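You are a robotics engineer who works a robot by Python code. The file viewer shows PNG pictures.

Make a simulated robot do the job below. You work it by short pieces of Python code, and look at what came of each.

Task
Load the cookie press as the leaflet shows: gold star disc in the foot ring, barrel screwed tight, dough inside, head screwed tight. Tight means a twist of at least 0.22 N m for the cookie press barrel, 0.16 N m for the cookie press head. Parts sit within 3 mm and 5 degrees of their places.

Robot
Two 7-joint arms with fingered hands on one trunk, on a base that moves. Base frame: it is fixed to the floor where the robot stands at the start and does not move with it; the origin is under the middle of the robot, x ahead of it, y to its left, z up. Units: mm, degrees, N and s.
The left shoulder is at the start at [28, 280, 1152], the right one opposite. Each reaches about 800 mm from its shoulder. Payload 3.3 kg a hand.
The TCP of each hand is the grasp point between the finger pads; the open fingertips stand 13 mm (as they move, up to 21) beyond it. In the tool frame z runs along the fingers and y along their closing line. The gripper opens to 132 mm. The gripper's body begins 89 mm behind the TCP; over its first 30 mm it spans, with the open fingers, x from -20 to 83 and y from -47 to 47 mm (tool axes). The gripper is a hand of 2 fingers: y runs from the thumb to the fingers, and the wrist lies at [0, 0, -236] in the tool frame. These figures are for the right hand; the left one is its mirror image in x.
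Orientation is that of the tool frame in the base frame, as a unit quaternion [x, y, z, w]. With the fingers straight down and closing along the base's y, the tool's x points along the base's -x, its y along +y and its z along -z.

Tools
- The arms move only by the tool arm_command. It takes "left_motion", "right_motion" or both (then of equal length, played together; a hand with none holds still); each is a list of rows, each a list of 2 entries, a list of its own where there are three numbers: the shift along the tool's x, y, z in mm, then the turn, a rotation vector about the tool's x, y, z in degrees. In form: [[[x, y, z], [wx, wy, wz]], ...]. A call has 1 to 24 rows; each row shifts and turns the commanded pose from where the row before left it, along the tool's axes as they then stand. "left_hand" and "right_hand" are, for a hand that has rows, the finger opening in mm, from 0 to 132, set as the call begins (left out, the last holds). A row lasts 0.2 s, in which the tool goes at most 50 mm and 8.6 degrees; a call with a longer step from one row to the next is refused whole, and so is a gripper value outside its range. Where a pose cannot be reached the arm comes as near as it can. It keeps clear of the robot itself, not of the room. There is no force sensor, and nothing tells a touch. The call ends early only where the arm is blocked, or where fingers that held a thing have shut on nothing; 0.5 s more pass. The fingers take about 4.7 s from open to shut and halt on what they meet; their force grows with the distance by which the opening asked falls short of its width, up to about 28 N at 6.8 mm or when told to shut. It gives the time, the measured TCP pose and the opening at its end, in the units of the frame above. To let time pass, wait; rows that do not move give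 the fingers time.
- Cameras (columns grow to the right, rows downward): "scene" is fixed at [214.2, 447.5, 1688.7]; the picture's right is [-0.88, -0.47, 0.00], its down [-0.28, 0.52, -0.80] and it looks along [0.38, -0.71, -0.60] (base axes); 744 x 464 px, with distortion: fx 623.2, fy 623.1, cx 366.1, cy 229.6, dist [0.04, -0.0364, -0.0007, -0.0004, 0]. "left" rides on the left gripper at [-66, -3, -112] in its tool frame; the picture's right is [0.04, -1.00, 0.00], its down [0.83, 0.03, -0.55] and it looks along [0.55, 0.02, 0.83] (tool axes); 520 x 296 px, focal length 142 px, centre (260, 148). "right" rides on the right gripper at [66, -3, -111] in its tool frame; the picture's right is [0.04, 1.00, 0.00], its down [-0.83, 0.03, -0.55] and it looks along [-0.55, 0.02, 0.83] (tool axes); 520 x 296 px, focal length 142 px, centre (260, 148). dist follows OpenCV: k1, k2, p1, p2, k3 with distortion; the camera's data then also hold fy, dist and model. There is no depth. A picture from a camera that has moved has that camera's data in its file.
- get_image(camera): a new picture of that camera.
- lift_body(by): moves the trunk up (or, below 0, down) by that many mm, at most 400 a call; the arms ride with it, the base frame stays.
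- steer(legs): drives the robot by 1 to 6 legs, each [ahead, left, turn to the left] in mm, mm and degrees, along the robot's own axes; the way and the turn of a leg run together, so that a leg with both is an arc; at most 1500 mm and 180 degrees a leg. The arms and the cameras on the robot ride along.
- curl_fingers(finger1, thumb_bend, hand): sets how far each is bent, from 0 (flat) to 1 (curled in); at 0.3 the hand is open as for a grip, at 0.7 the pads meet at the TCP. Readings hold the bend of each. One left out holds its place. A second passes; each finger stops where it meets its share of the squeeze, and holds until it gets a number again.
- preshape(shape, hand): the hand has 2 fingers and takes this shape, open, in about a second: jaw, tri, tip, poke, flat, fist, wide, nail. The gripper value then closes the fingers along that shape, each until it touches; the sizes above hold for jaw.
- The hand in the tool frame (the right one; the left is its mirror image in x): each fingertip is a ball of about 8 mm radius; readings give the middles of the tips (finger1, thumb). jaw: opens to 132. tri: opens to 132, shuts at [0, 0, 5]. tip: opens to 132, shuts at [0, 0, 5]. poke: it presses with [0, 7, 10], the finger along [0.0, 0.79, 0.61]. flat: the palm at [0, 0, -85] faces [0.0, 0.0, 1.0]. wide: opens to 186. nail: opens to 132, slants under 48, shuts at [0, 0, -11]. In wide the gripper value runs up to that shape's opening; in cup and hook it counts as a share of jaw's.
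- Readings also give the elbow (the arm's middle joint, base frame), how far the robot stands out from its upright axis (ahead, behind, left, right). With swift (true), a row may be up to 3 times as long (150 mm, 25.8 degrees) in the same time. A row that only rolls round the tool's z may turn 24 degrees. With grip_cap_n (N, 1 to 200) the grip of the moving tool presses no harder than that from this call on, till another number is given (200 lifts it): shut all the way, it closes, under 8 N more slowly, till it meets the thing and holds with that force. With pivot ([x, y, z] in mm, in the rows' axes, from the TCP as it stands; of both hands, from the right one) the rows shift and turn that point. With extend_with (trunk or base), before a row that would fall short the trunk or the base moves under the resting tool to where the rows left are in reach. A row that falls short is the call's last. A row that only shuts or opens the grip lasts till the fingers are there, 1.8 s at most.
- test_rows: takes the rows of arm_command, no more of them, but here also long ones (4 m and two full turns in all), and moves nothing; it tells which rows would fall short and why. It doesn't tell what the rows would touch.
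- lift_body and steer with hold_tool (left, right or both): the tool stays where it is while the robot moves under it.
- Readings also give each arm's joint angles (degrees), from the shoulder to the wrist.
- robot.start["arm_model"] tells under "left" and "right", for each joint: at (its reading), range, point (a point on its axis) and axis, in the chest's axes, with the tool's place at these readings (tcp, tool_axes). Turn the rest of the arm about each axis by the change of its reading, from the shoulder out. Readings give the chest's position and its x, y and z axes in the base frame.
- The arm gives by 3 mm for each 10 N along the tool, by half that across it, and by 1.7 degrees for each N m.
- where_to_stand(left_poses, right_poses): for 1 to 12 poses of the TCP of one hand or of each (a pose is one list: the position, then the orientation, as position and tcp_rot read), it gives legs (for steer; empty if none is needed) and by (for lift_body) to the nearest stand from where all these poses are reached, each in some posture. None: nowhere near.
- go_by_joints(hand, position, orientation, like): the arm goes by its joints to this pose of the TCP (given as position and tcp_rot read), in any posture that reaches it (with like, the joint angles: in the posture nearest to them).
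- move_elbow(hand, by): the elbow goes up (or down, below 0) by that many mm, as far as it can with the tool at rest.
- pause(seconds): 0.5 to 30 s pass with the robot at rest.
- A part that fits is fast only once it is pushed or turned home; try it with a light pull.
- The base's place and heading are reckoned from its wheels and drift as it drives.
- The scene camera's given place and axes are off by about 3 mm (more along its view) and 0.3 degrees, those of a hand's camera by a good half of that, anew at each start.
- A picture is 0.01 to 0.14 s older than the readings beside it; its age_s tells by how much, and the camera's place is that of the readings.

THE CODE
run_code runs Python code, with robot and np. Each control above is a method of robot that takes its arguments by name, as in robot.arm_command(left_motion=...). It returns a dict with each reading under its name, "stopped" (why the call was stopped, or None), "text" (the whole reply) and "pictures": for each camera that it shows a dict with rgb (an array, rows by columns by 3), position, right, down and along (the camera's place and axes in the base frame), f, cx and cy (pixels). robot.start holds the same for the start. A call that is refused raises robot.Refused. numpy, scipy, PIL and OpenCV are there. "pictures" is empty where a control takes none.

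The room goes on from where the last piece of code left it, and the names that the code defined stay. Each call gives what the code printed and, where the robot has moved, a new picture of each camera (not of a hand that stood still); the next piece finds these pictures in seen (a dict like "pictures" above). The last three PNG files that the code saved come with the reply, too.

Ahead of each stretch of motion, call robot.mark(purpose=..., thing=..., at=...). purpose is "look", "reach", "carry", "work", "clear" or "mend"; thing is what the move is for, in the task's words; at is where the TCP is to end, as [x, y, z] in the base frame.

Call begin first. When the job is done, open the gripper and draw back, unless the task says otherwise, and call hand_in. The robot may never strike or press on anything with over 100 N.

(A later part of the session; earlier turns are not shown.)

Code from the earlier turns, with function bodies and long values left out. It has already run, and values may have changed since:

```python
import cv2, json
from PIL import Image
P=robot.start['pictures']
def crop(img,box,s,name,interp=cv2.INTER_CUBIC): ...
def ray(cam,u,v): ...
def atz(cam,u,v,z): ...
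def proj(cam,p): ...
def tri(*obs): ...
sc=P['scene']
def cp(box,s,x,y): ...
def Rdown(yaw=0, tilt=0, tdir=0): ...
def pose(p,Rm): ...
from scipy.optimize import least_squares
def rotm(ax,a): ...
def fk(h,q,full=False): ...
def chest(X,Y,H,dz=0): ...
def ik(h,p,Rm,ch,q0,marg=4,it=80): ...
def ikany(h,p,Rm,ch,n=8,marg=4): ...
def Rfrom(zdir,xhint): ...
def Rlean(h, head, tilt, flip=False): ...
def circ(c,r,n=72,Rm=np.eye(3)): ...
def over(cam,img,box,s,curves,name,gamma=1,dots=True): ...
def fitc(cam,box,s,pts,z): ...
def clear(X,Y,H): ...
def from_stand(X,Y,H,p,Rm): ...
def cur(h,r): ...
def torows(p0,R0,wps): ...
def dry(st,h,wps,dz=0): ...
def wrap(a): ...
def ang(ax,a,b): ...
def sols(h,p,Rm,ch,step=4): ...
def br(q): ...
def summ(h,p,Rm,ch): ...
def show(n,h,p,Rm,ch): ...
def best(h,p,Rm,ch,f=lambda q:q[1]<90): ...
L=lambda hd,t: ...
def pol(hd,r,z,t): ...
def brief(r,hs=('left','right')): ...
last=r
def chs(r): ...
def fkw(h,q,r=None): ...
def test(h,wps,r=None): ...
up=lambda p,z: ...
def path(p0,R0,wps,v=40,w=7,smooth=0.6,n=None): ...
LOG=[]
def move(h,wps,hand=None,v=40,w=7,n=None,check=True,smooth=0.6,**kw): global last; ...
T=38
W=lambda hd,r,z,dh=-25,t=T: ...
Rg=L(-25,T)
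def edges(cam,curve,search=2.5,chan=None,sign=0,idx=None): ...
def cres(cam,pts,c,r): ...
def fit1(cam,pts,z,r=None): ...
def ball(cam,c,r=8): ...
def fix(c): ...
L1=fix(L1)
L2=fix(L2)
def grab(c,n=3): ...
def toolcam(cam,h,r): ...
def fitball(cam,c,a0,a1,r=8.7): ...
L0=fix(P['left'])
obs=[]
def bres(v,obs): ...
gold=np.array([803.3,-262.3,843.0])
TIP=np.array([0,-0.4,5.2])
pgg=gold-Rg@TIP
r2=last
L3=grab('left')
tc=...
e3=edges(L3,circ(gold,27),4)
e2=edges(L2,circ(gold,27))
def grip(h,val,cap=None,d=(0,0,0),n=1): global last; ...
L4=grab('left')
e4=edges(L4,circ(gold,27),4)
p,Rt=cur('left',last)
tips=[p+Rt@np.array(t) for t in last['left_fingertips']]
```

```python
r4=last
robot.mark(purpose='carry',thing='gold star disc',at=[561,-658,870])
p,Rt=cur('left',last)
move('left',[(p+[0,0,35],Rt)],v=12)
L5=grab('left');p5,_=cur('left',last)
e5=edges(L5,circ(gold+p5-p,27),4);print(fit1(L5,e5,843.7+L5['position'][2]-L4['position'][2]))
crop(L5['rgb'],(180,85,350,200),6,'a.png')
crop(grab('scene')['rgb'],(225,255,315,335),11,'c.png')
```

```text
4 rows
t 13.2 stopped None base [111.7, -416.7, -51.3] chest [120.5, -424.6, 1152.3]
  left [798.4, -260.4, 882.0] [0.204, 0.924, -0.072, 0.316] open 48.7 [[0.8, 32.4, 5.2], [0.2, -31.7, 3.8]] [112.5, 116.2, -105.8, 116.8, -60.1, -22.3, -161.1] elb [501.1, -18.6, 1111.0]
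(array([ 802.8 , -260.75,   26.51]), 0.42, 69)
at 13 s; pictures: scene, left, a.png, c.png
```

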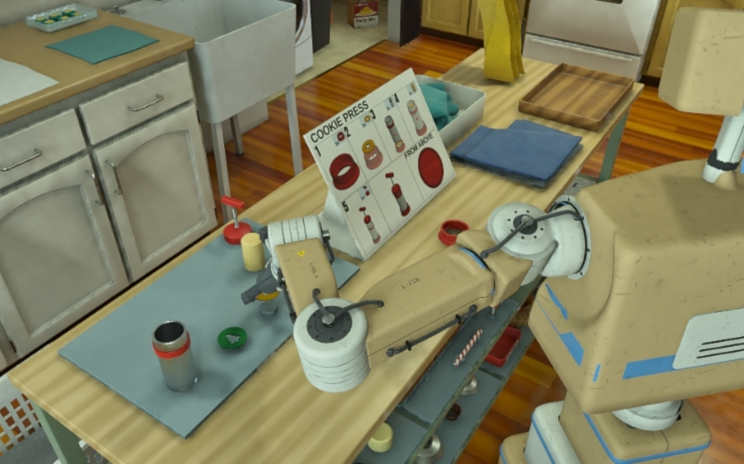

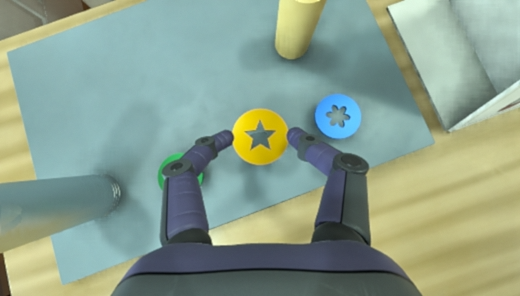

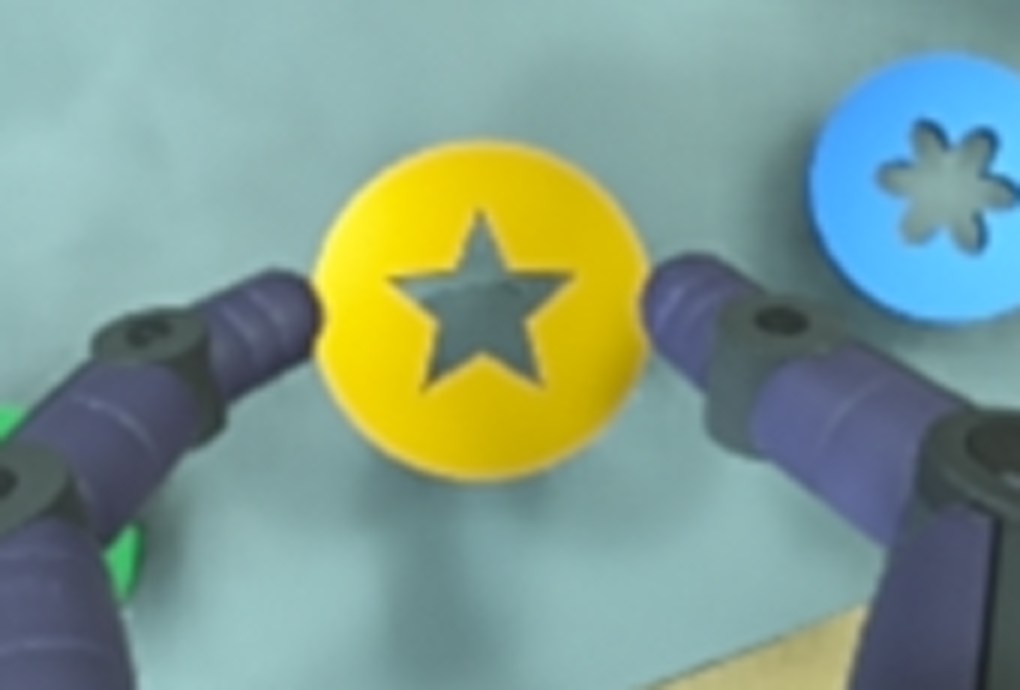

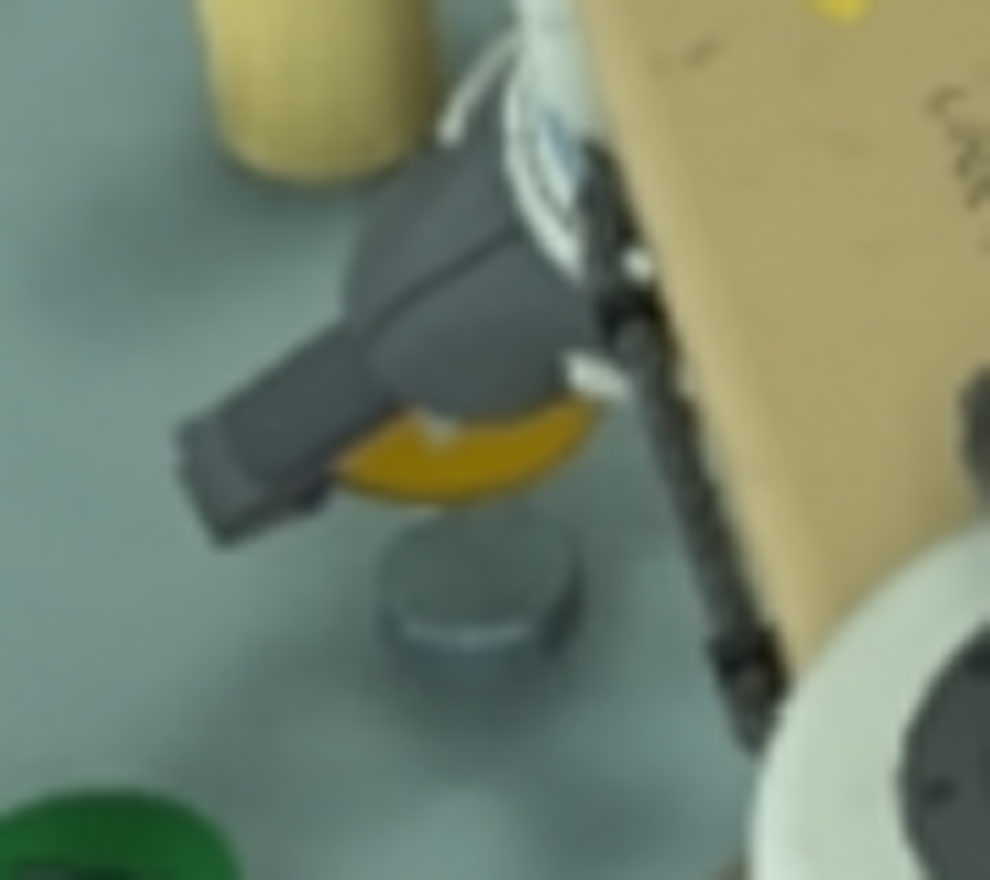

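```python
ringc=np.array([564,-659,825.]);Rr=L(-86,T)
move('left',[W(-8,440,930),W(-30,410,945),W(-48,425,930),(up(ringc,905)-Rr@TIP,Rr)],v=35,w=6)
L6=grab('left');r6=last
_=over(L6,L6['rgb'],(180,85,350,200),6,[circ(up(ringc,851),32.4),circ(ringc,36.7)],'a.png')
```

```text
15 rows
t 17.4 stopped None base [111.7, -416.7, -51.3] chest [121.1, -425.4, 1150.9]
  left [564.9, -653.7, 907.4] [0.646, 0.691, -0.219, 0.239] open 48.7 [[0.8, 32.4, 5.2], [0.2, -31.7, 3.8]] [101.7, 51.9, -102.5, 121.0, -50.4, -18.4, -151.1] elb [639.6, -285.9, 1178.2]
at 17 s; pictures: scene, left, a.png
```

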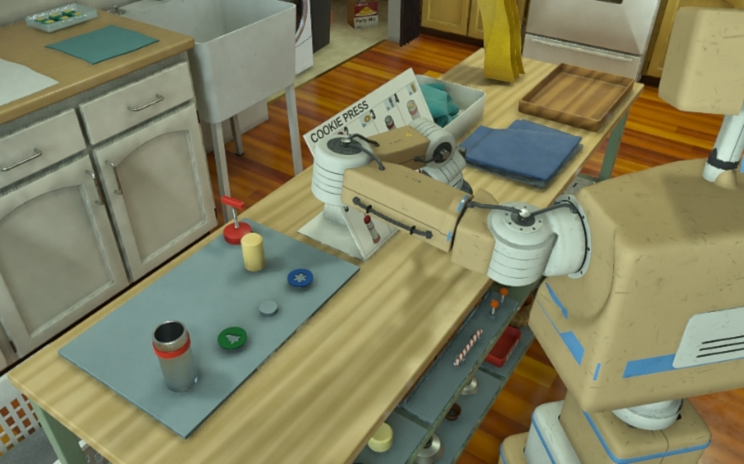

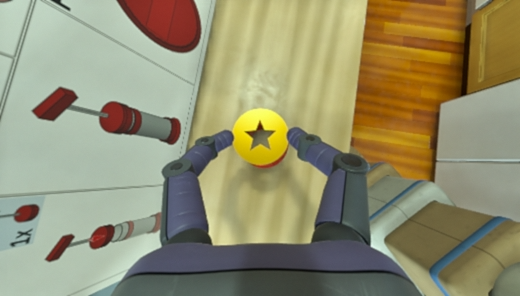

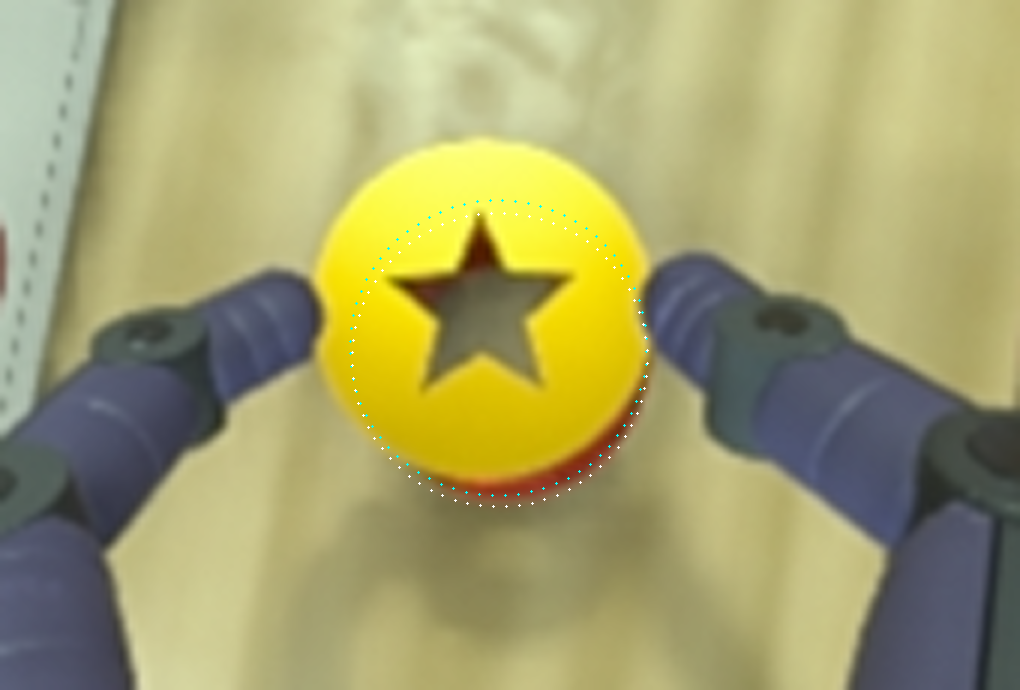

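```python
def aidx(cam,curve,a0,a1):
    uv=proj(cam,curve);d=uv-uv.mean(0);a=np.degrees(np.arctan2(-d[:,1],d[:,0]));return [i for i in range(len(uv)) if (a[i]-a0)%360<=(a1-a0)%360]
dzc=L4['position'][2]-843.7
def discfit(cam,r):
    p,Rt=cur('left',r);c=p+Rt@TIP;c[2]=cam['position'][2]-dzc;cv=circ(c,27)
    e=edges(cam,cv,3,chan=np.array([0.3,1,-.7]),sign=-1,idx=aidx(cam,cv,25,155)+aidx(cam,cv,205,335));return fit1(cam,e,c[2]),c[2]
df=discfit(L6,r6);print(df)
cv=circ(ringc,36.7);e6=edges(L6,cv,1.5,chan=np.array([1,-1,0.]),sign=-1,idx=aidx(L6,cv,260,335))
print(fit1(L6,e6,829,36.7))
b=(270,0)
for z in (849,851,853):
    print(z,fitc(L1,b,9,[(255,10),(255,80),(272,160),(310,230),(360,272),(420,285),(480,266),(540,218),(600,135),(645,40)],z)[0],fitc(L1,b,9,[(693,5),(665,85),(610,180),(550,252)],z)[0])
for z in (825,829):print(z,fitc(L1,b,9,[(176,5),(168,90),(178,180),(215,270),(280,340),(360,365),(440,345),(500,305)],z)[0])
```

```text
((array([ 565.79, -659.03,   26.86]), 0.22, 52), np.float64(903.3000000000001))
(array([ 531.19, -599.24,   25.  ]), 3.73, 15)
849 [ 563.2 -656.5   26.9] [ 571.2 -656.8   39.1]
851 [ 563.5 -655.8   26.7] [ 571.4 -656.1   38.8]
853 [ 563.7 -655.1   26.5] [ 571.5 -655.4   38.4]
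825 [ 562.8 -658.7   36.7]
829 [ 563.3 -657.4   36.2]
at 17 s; pictures: none, as the robot has not moved
```

```python
def rel(h,d,dR=None,**kw):
    p,Rt=cur(h,last);return move(h,[(p+np.array(d,float),Rt if dR is None else dR@Rt)],**kw)
rel('left',(-2.1,0.7,-38),v=14)
L7=grab('left',5);r7=last
df=discfit(L7,r7);print(df)
_=over(L7,L7['rgb'],(210,90,310,190),10,[circ((563.7,-658.3,851),32.4),circ((563.7,-658.3,827),36.7)],'a.png')
```

```text
4 rows
t 18.6 stopped None base [111.7, -416.7, -51.3] chest [121.1, -425.5, 1150.9]
  left [563.2, -653.9, 869.0] [0.646, 0.691, -0.218, 0.24] open 48.7 [[0.8, 32.4, 5.2], [0.2, -31.7, 3.8]] [95.3, 51.4, -104.1, 119.3, -44.8, -23.2, -155.9] elb [641.6, -290.4, 1152.7]
((array([ 563.33, -658.22,   26.98]), 0.12, 52), np.float64(865.0))
at 19 s; pictures: scene, left, a.png
```

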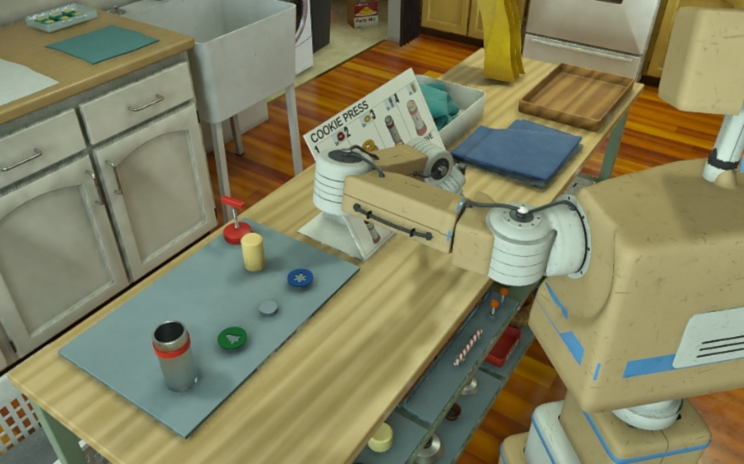

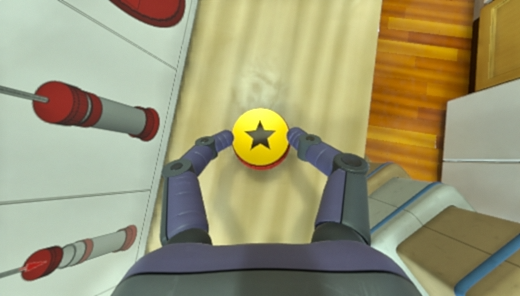

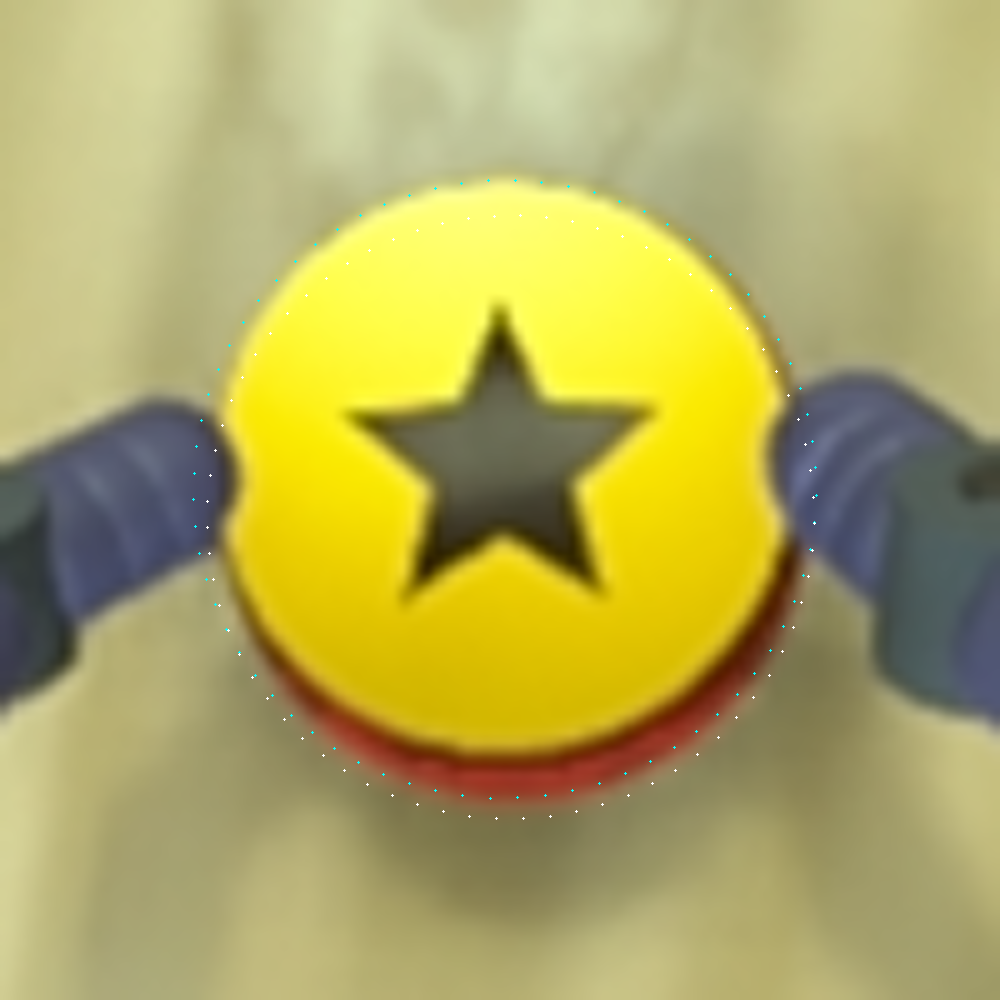

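```python
RG=np.array([1,-1,0.])
def arc(cam,c,r,rngs,search=2.5,chan=None,sign=0,n=120):
    cv=circ(c,r,n);idx=sum([aidx(cam,cv,*a) for a in rngs],[]);return edges(cam,cv,search,chan,sign,idx)
G=np.array([0,1,0.])
f7=arc(L7,(563.7,-658.3,827),35.3,[(205,335)],2,G,1);f6=arc(L6,(563.7,-658.3,827),35.7,[(262,335)],2,G,1);f1=arc(L1,(563,-658,827),36.4,[(170,290)],2,G,1)
print(fit1(L7,f7,827),fit1(L1,f1,827),len(f6))
o=least_squares(lambda v:np.r_[cres(L7,f7,v[:3],v[3]),cres(L6,f6,v[:3],v[3]),cres(L1,f1,v[:3],v[3])],[563,-658,827,36],loss='soft_l1',f_scale=.3);print(o.x,np.std(o.fun))
def showpts(cam,box,s,sets,name,gamma=1):
    x0,y0,x1,y1=box;im=cv2.resize(np.ascontiguousarray(cam['rgb'][y0:y1,x0:x1]),None,fx=s,fy=s,interpolation=cv2.INTER_CUBIC)
    if gamma!=1: im=(255*(im/255.)**gamma).astype(np.uint8)
    for e,col in zip(sets,[(0,255,255),(0,0,255),(0,255,0),(255,255,255),(255,0,255)]):
        for q in e: cv2.circle(im,tuple(int(round(x)) for x in (q-[x0,y0]+.5)*s-.5),2,col,-1)
    Image.fromarray(im).save(name)
ri=arc(L1,(563.5,-655.8,851),26.7,[(170,290)],1.5,RG,1);ro=arc(L1,(563.5,-656,851),31.5,[(305,20)],2,RG,-1)
print('in',fit1(L1,ri,849),'out',fit1(L1,ro,849))
showpts(L7,(210,90,310,190),10,[f7],'a.png',0.7);showpts(L1,(270,0,370,60),10,[f1,ri,ro],'b.png',0.7)
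crop(L6['rgb'],(20,70,200,160),6,'c.png')
print('leaflet edge L7',[atz(L7,*q,824).round(1) for q in [(198,3),(165,150),(147,245)]])
print('leaflet edge L6',[atz(L6,*q,824).round(1) for q in [(214,3),(189,130)]])
```

```text
(array([ 563.2 , -659.45,   35.48]), 0.16, 43) (array([ 563.06, -657.  ,   35.75]), 0.11, 45) 24
[ 562.99310514 -660.71239088  817.58704163   37.37604096] 0.4835593191985208
in (array([ 563.11, -656.77,   26.37]), 0.2, 44) out (array([ 556.46, -658.76,   24.94]), 0.11, 14)
leaflet edge L7 [array([ 655.4, -842.6,  824. ]), array([ 682.6, -642.7,  824. ]), array([ 694. , -528.7,  824. ])]
leaflet edge L6 [array([ 652.5, -889.5,  824. ]), array([ 678., -677.,  824.])]
at 19 s; pictures: a.png, b.png, c.png
```

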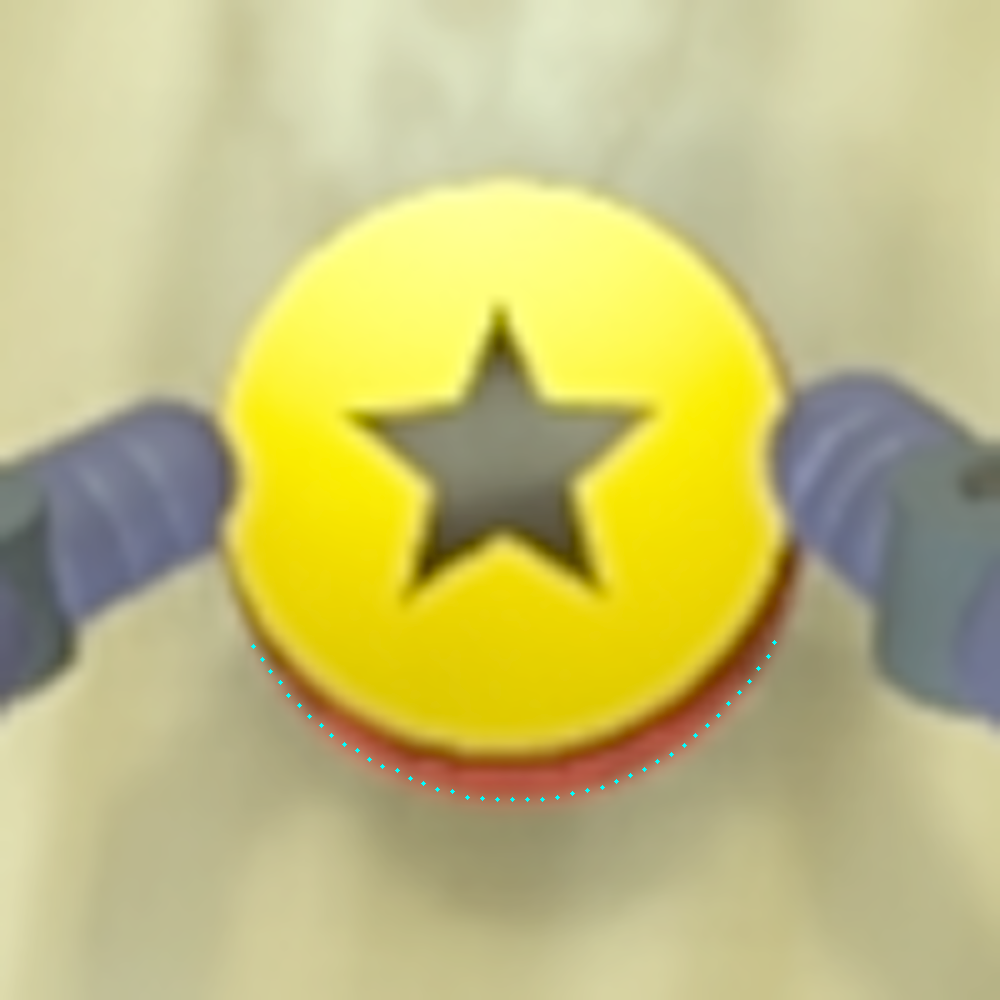

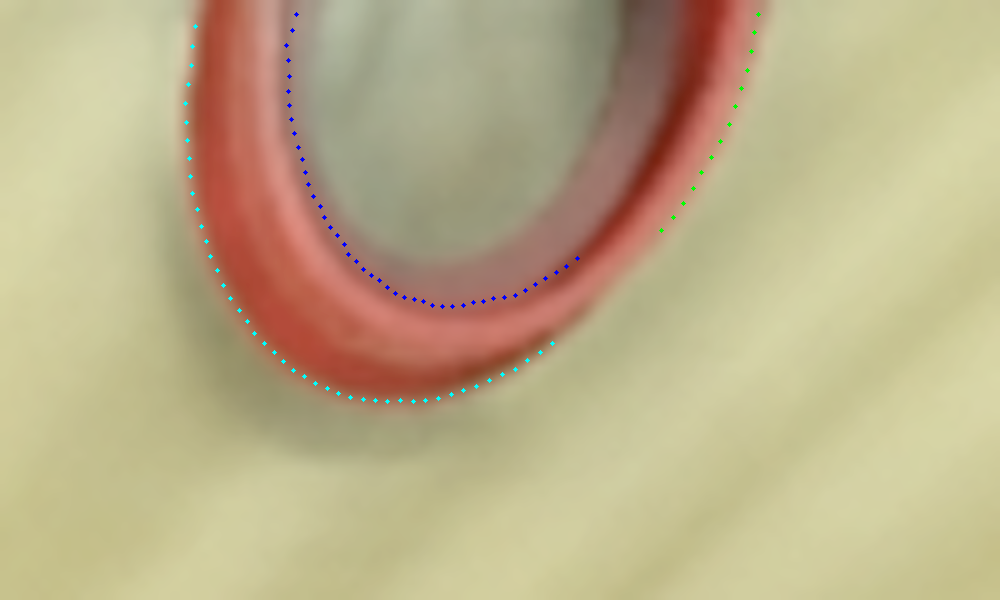

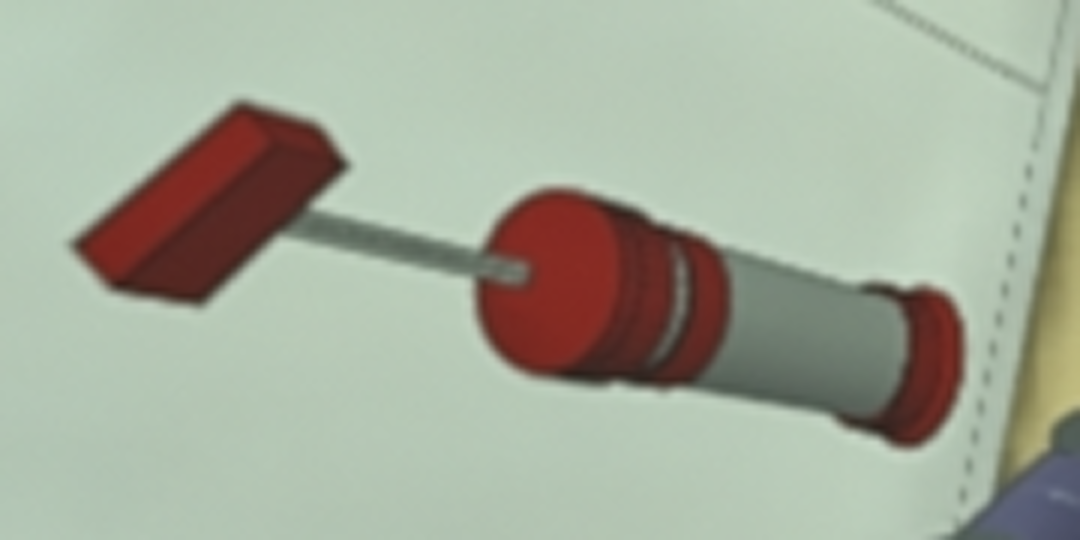

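```python
rel('left',(-0.1,-1.5,-5.5),v=6)
L8=grab('left',6);r8=last
df=discfit(L8,r8);print(df)
f8=arc(L8,(563.2,-659.5,826),35.6,[(205,335)],2,G,1);print(fit1(L8,f8,826),fit1(L8,f8,850))
t8=arc(L8,(563.2,-659.7,850),31.2,[(20,160)],1.2,RG,-1);print(fit1(L8,np.vstack([t8,f8]),850))
showpts(L8,(210,90,310,190),10,[f8,t8],'a.png')
d=L8['rgb'].astype(float);d=np.clip(128+3*(d[...,0]-d[...,1]),0,255).astype(np.uint8);crop(d,(210,90,310,190),10,'b.png')
```

```text
1 rows
t 19.2 stopped None base [111.7, -416.7, -51.3] chest [121.1, -425.6, 1150.9]
  left [561.8, -654.6, 863.4] [0.646, 0.691, -0.219, 0.239] open 48.7 [[0.8, 32.4, 5.2], [0.2, -31.7, 3.8]] [94.4, 51.0, -104.3, 118.8, -43.9, -23.7, -156.6] elb [641.1, -292.4, 1155.6]
((array([ 562.59, -658.16,   27.02]), 0.13, 52), np.float64(860.7))
(array([ 563.09, -657.09,   35.21]), 0.13, 43) (array([ 562.27, -654.26,   30.14]), 0.11, 43)
(array([ 562.82, -657.38,   32.76]), 0.73, 88)
at 19 s; pictures: scene, left, a.png, b.png
```

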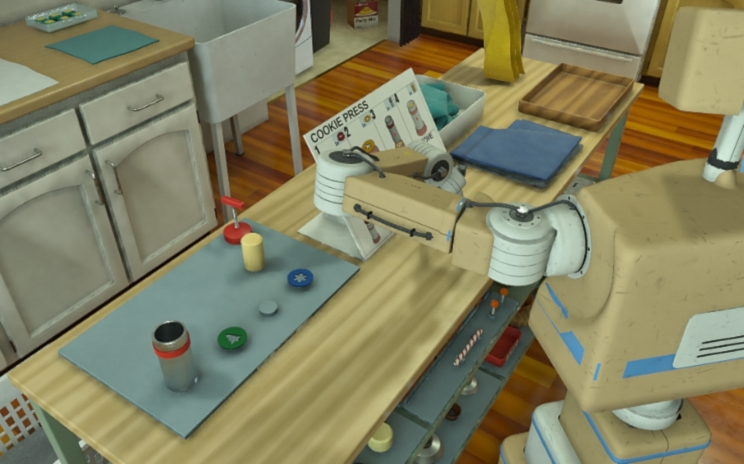

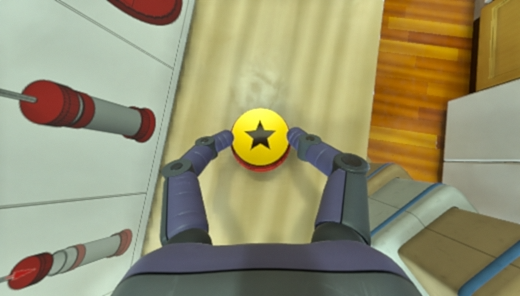

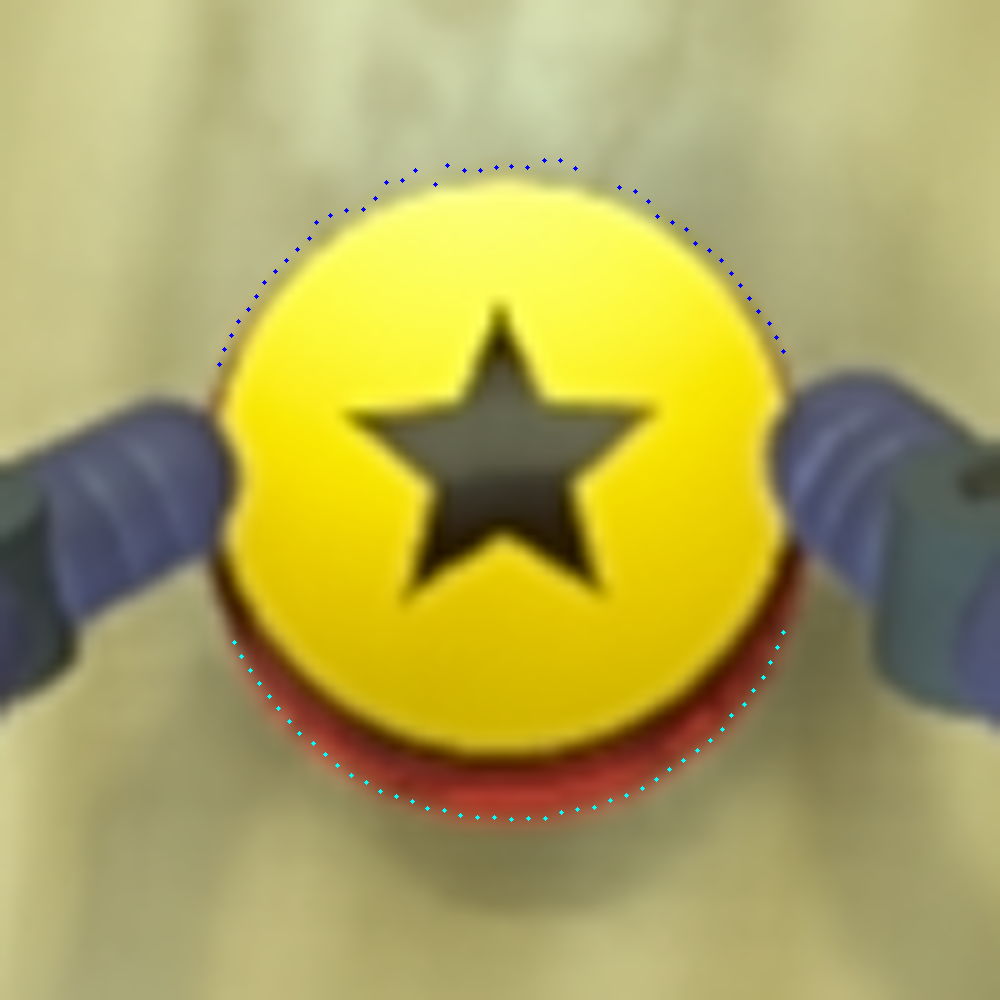

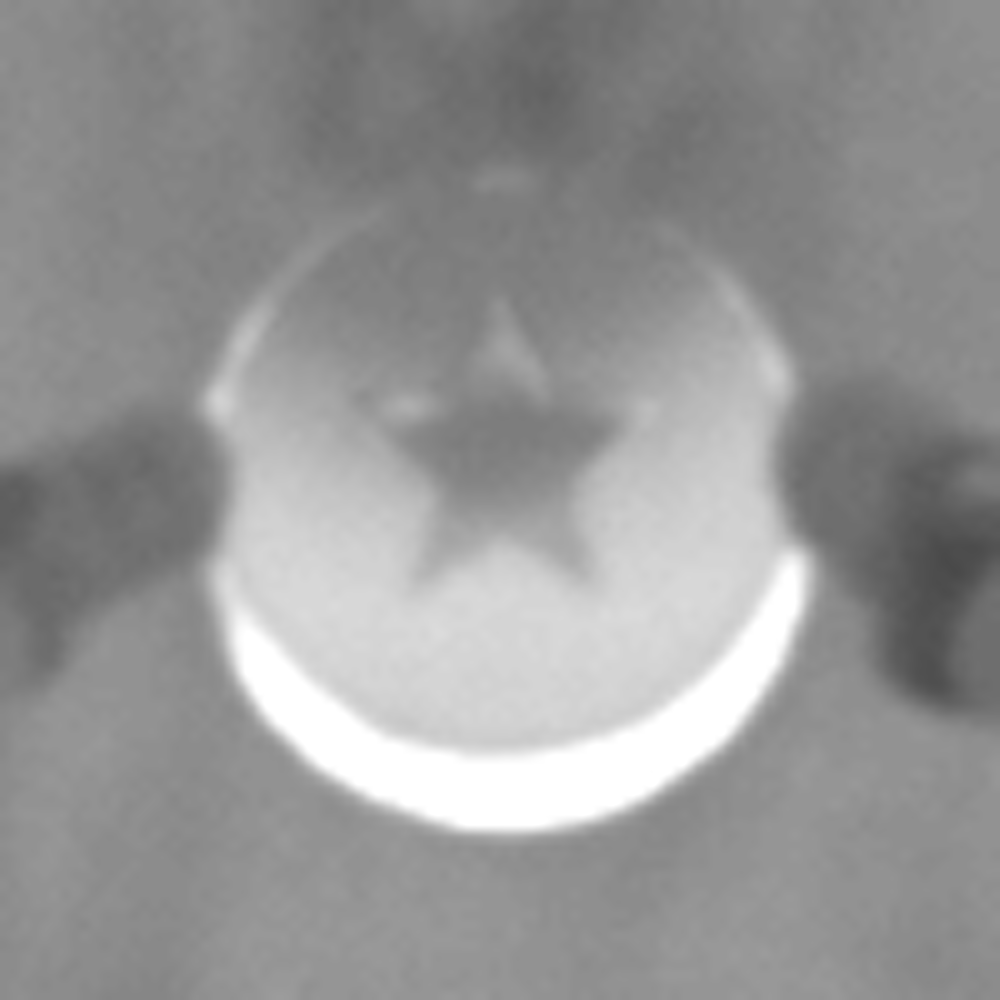

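```python
rel('left',(0.3,0.9,-3),v=6)
L9=grab('left',6);r9=last
df=discfit(L9,r9);print(df)
f9=arc(L9,(563.2,-658.5,826),35.6,[(205,335)],2.5,G,1);print(fit1(L9,f9,826))
showpts(L9,(210,90,310,190),10,[f9],'a.png')
```

```text
1 rows
t 19.6 stopped None base [111.7, -416.7, -51.3] chest [121.1, -425.5, 1150.9]
  left [562.7, -653.7, 859.8] [0.646, 0.691, -0.219, 0.239] open 48.7 [[0.8, 32.4, 5.2], [0.2, -31.7, 3.8]] [93.8, 51.3, -104.4, 118.7, -43.4, -24.0, -157.3] elb [639.7, -290.6, 1149.8]
((array([ 562.52, -657.89,   27.05]), 0.11, 52), np.float64(858.2))
(array([ 562.74, -658.65,   35.71]), 0.17, 43)
at 20 s; pictures: scene, left, a.png
```

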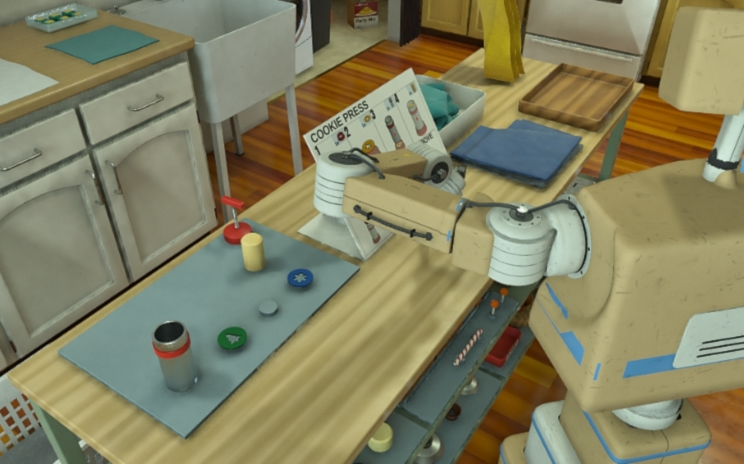

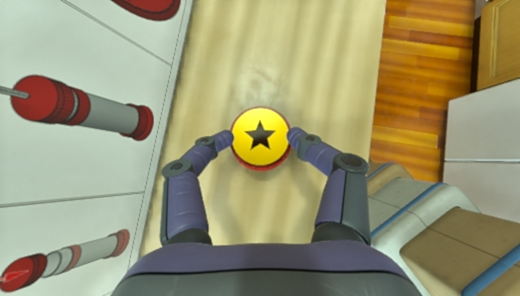

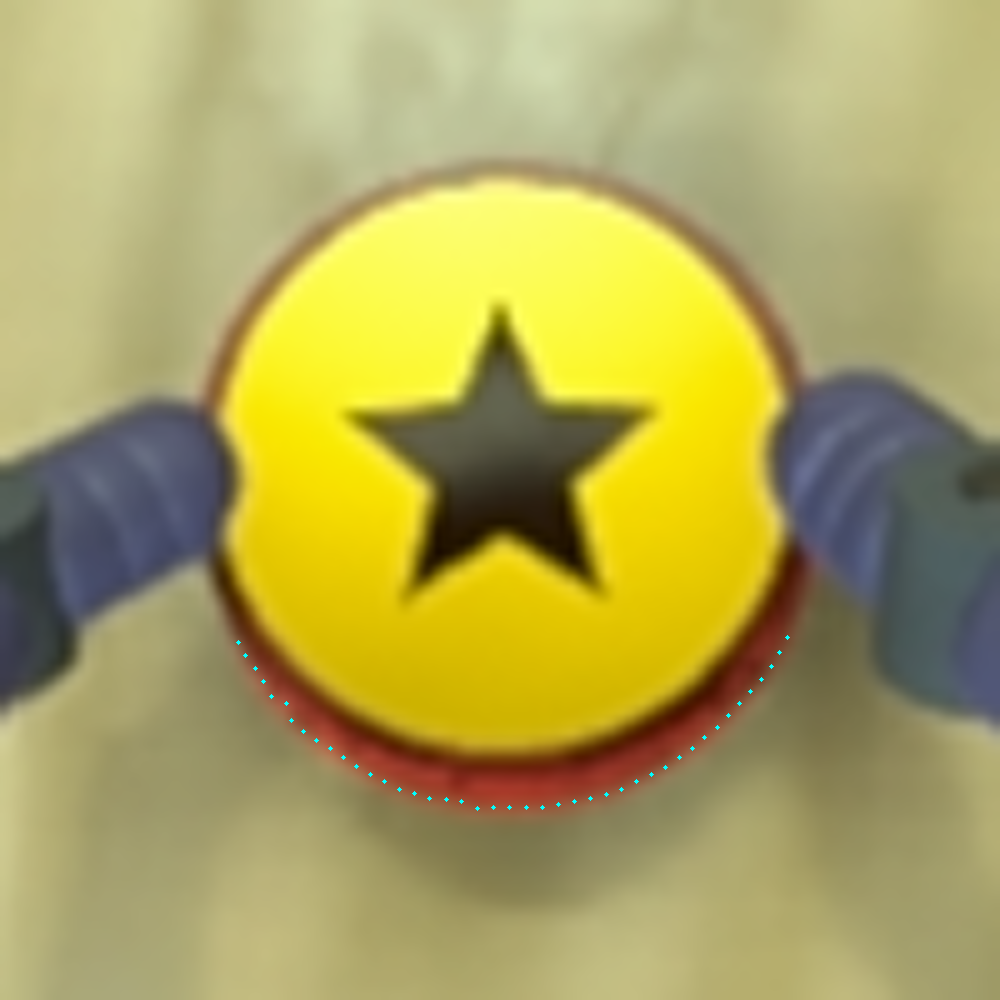

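```python
rel('left',(0.1,-0.6,0),v=6)
La=grab('left',4)
df=discfit(La,last);fa=fit1(La,arc(La,(563.2,-658.5,826),35.6,[(205,335)],2.5,G,1),826);print(df,fa)
off=fa[0][:2]-df[0][0][:2];off[1]+=fa[0][2]-35.6;print(off)
crop(La['rgb'],(210,90,310,190),8,'a.png')
if np.linalg.norm(off)<0.75:
    robot.mark(purpose='clear',thing='gold star disc',at=last['left_position'])
    grip('left',76,200)
    Lb=grab('left',5);crop(Lb['rgb'],(210,90,310,190),10,'b.png')
```

```text
1 rows
t 19.9 stopped None base [111.7, -416.7, -51.3] chest [121.1, -425.5, 1150.9]
  left [562.8, -653.7, 859.9] [0.646, 0.691, -0.219, 0.239] open 48.7 [[0.8, 32.4, 5.2], [0.2, -31.7, 3.8]] [93.8, 51.3, -104.4, 118.7, -43.3, -24.0, -157.3] elb [639.7, -290.6, 1149.8]
((array([ 562.55, -657.88,   27.02]), 0.09, 52), np.float64(858.2)) (array([ 562.68, -658.97,   35.91]), 0.71, 39)
[ 0.13 -0.78]
at 20 s; pictures: scene, a.png
```

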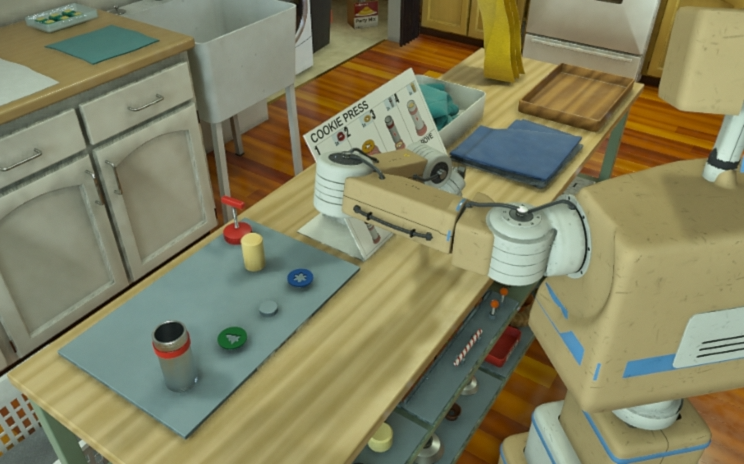

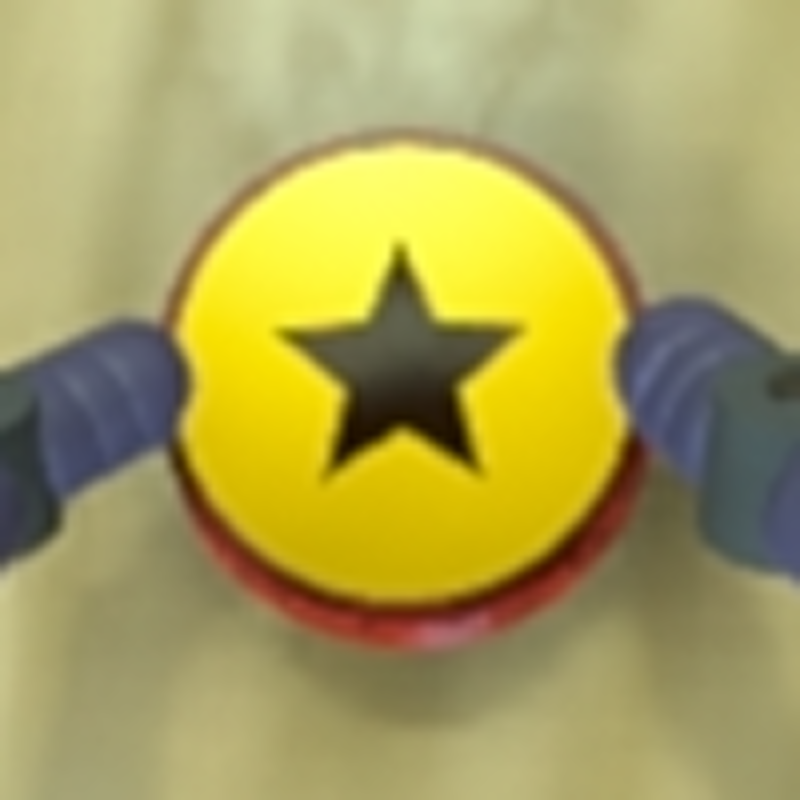

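```python
robot.mark(purpose='clear',thing='gold star disc',at=last['left_position'])
grip('left',78)
Lb=grab('left',5);rb=last;crop(Lb['rgb'],(210,90,310,190),10,'b.png')
```

```text
t 21.1 stopped None base [111.7, -416.7, -51.3] chest [121.1, -425.5, 1150.9]
  left [562.9, -653.8, 860.0] [0.646, 0.691, -0.219, 0.239] open 77.5 [[-0.9, 46.8, 4.9], [0.0, -47.6, 4.9]] [93.8, 51.3, -104.4, 118.7, -43.3, -24.0, -157.3] elb [639.7, -290.6, 1149.8]
at 21 s; pictures: scene, left, b.png
```

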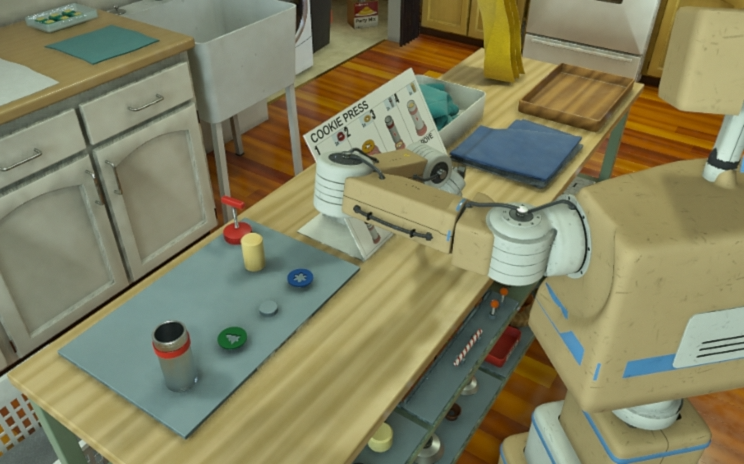

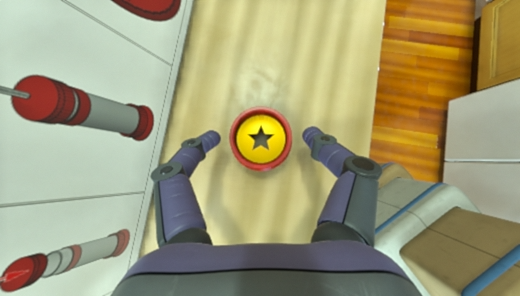

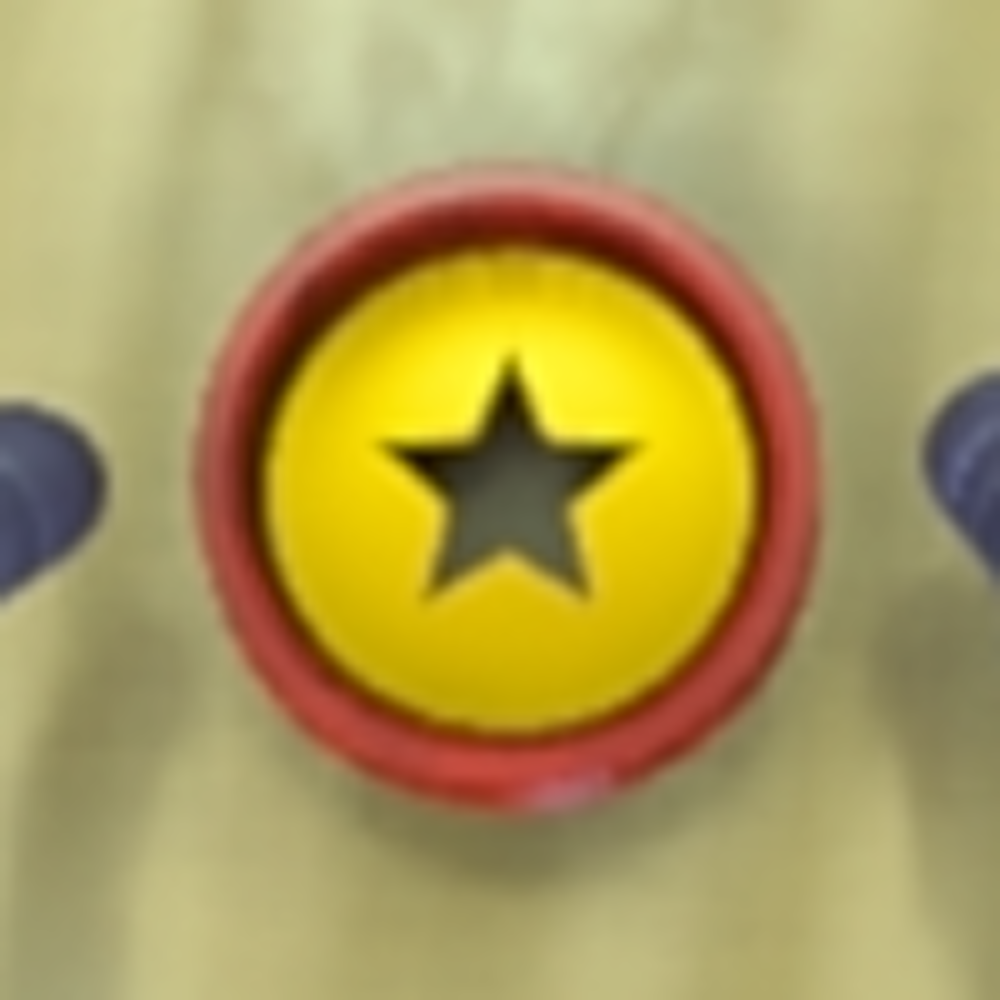

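```python
YB=np.array([0.3,1,-.7])
ed=arc(Lb,(562.7,-658.7,835.5),27,[(0,359)],2,G,-1);print('disc',fit1(Lb,ed,835.5))
er=arc(Lb,(562.7,-658.7,848),31.5,[(-20,200)],2,RG,-1);print('rim',fit1(Lb,er,848))
def aty(cam,u,v,y):
    o,d=ray(cam,u,v);return o+d*(y-o[1])/d[1]
p0,R0=cur('right',robot.start)
for n,a in dict(box1=(137,580),box2=(148,505),cam1=(460,640),cam2=(518,595),cam3=(490,557),cam4=(432,612),flL=(187,490),flR=(365,500),wrL=(192,240),palmL=(170,640),palmR=(300,650)).items():
    print(n,(R0.T@(aty(sc,*cp((500,20),4,*a),p0[1])-p0)).round())
print('tip',(R0.T@(aty(sc,*cp((500,20),4,143,948),p0[1]+74)-p0)).round())
for nm,cam in (('L2',L2),('L3',L3),('L5',L5)):
    _=over(cam,cam['rgb'],(0,140,160,270),6,[circ((833,-46,827),27),circ((833,-46,917),29.5),circ((833,-46,930),29.5),circ((833,-46,946),27)],{'L2':'a.png','L3':'b.png','L5':'c.png'}[nm])
```

```text
disc (array([ 562.64, -658.87,   26.74]), 0.14, 120)
rim (array([ 562.71, -658.57,   31.66]), 0.64, 74)
box1 [ -43.    0. -104.]
box2 [ -44.    0. -135.]
cam1 [  71.   -0. -111.]
cam2 [  85.   -0. -133.]
cam3 [  73.   -0. -145.]
cam4 [  60.   -0. -119.]
flL [ -31.    0. -144.]
flR [  29.   -0. -155.]
wrL [ -46.    0. -236.]
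palmL [-27.   0. -82.]
palmR [ 19.  -0. -91.]
tip [-2. 74.  4.]
at 21 s; pictures: a.png, b.png, c.png
```

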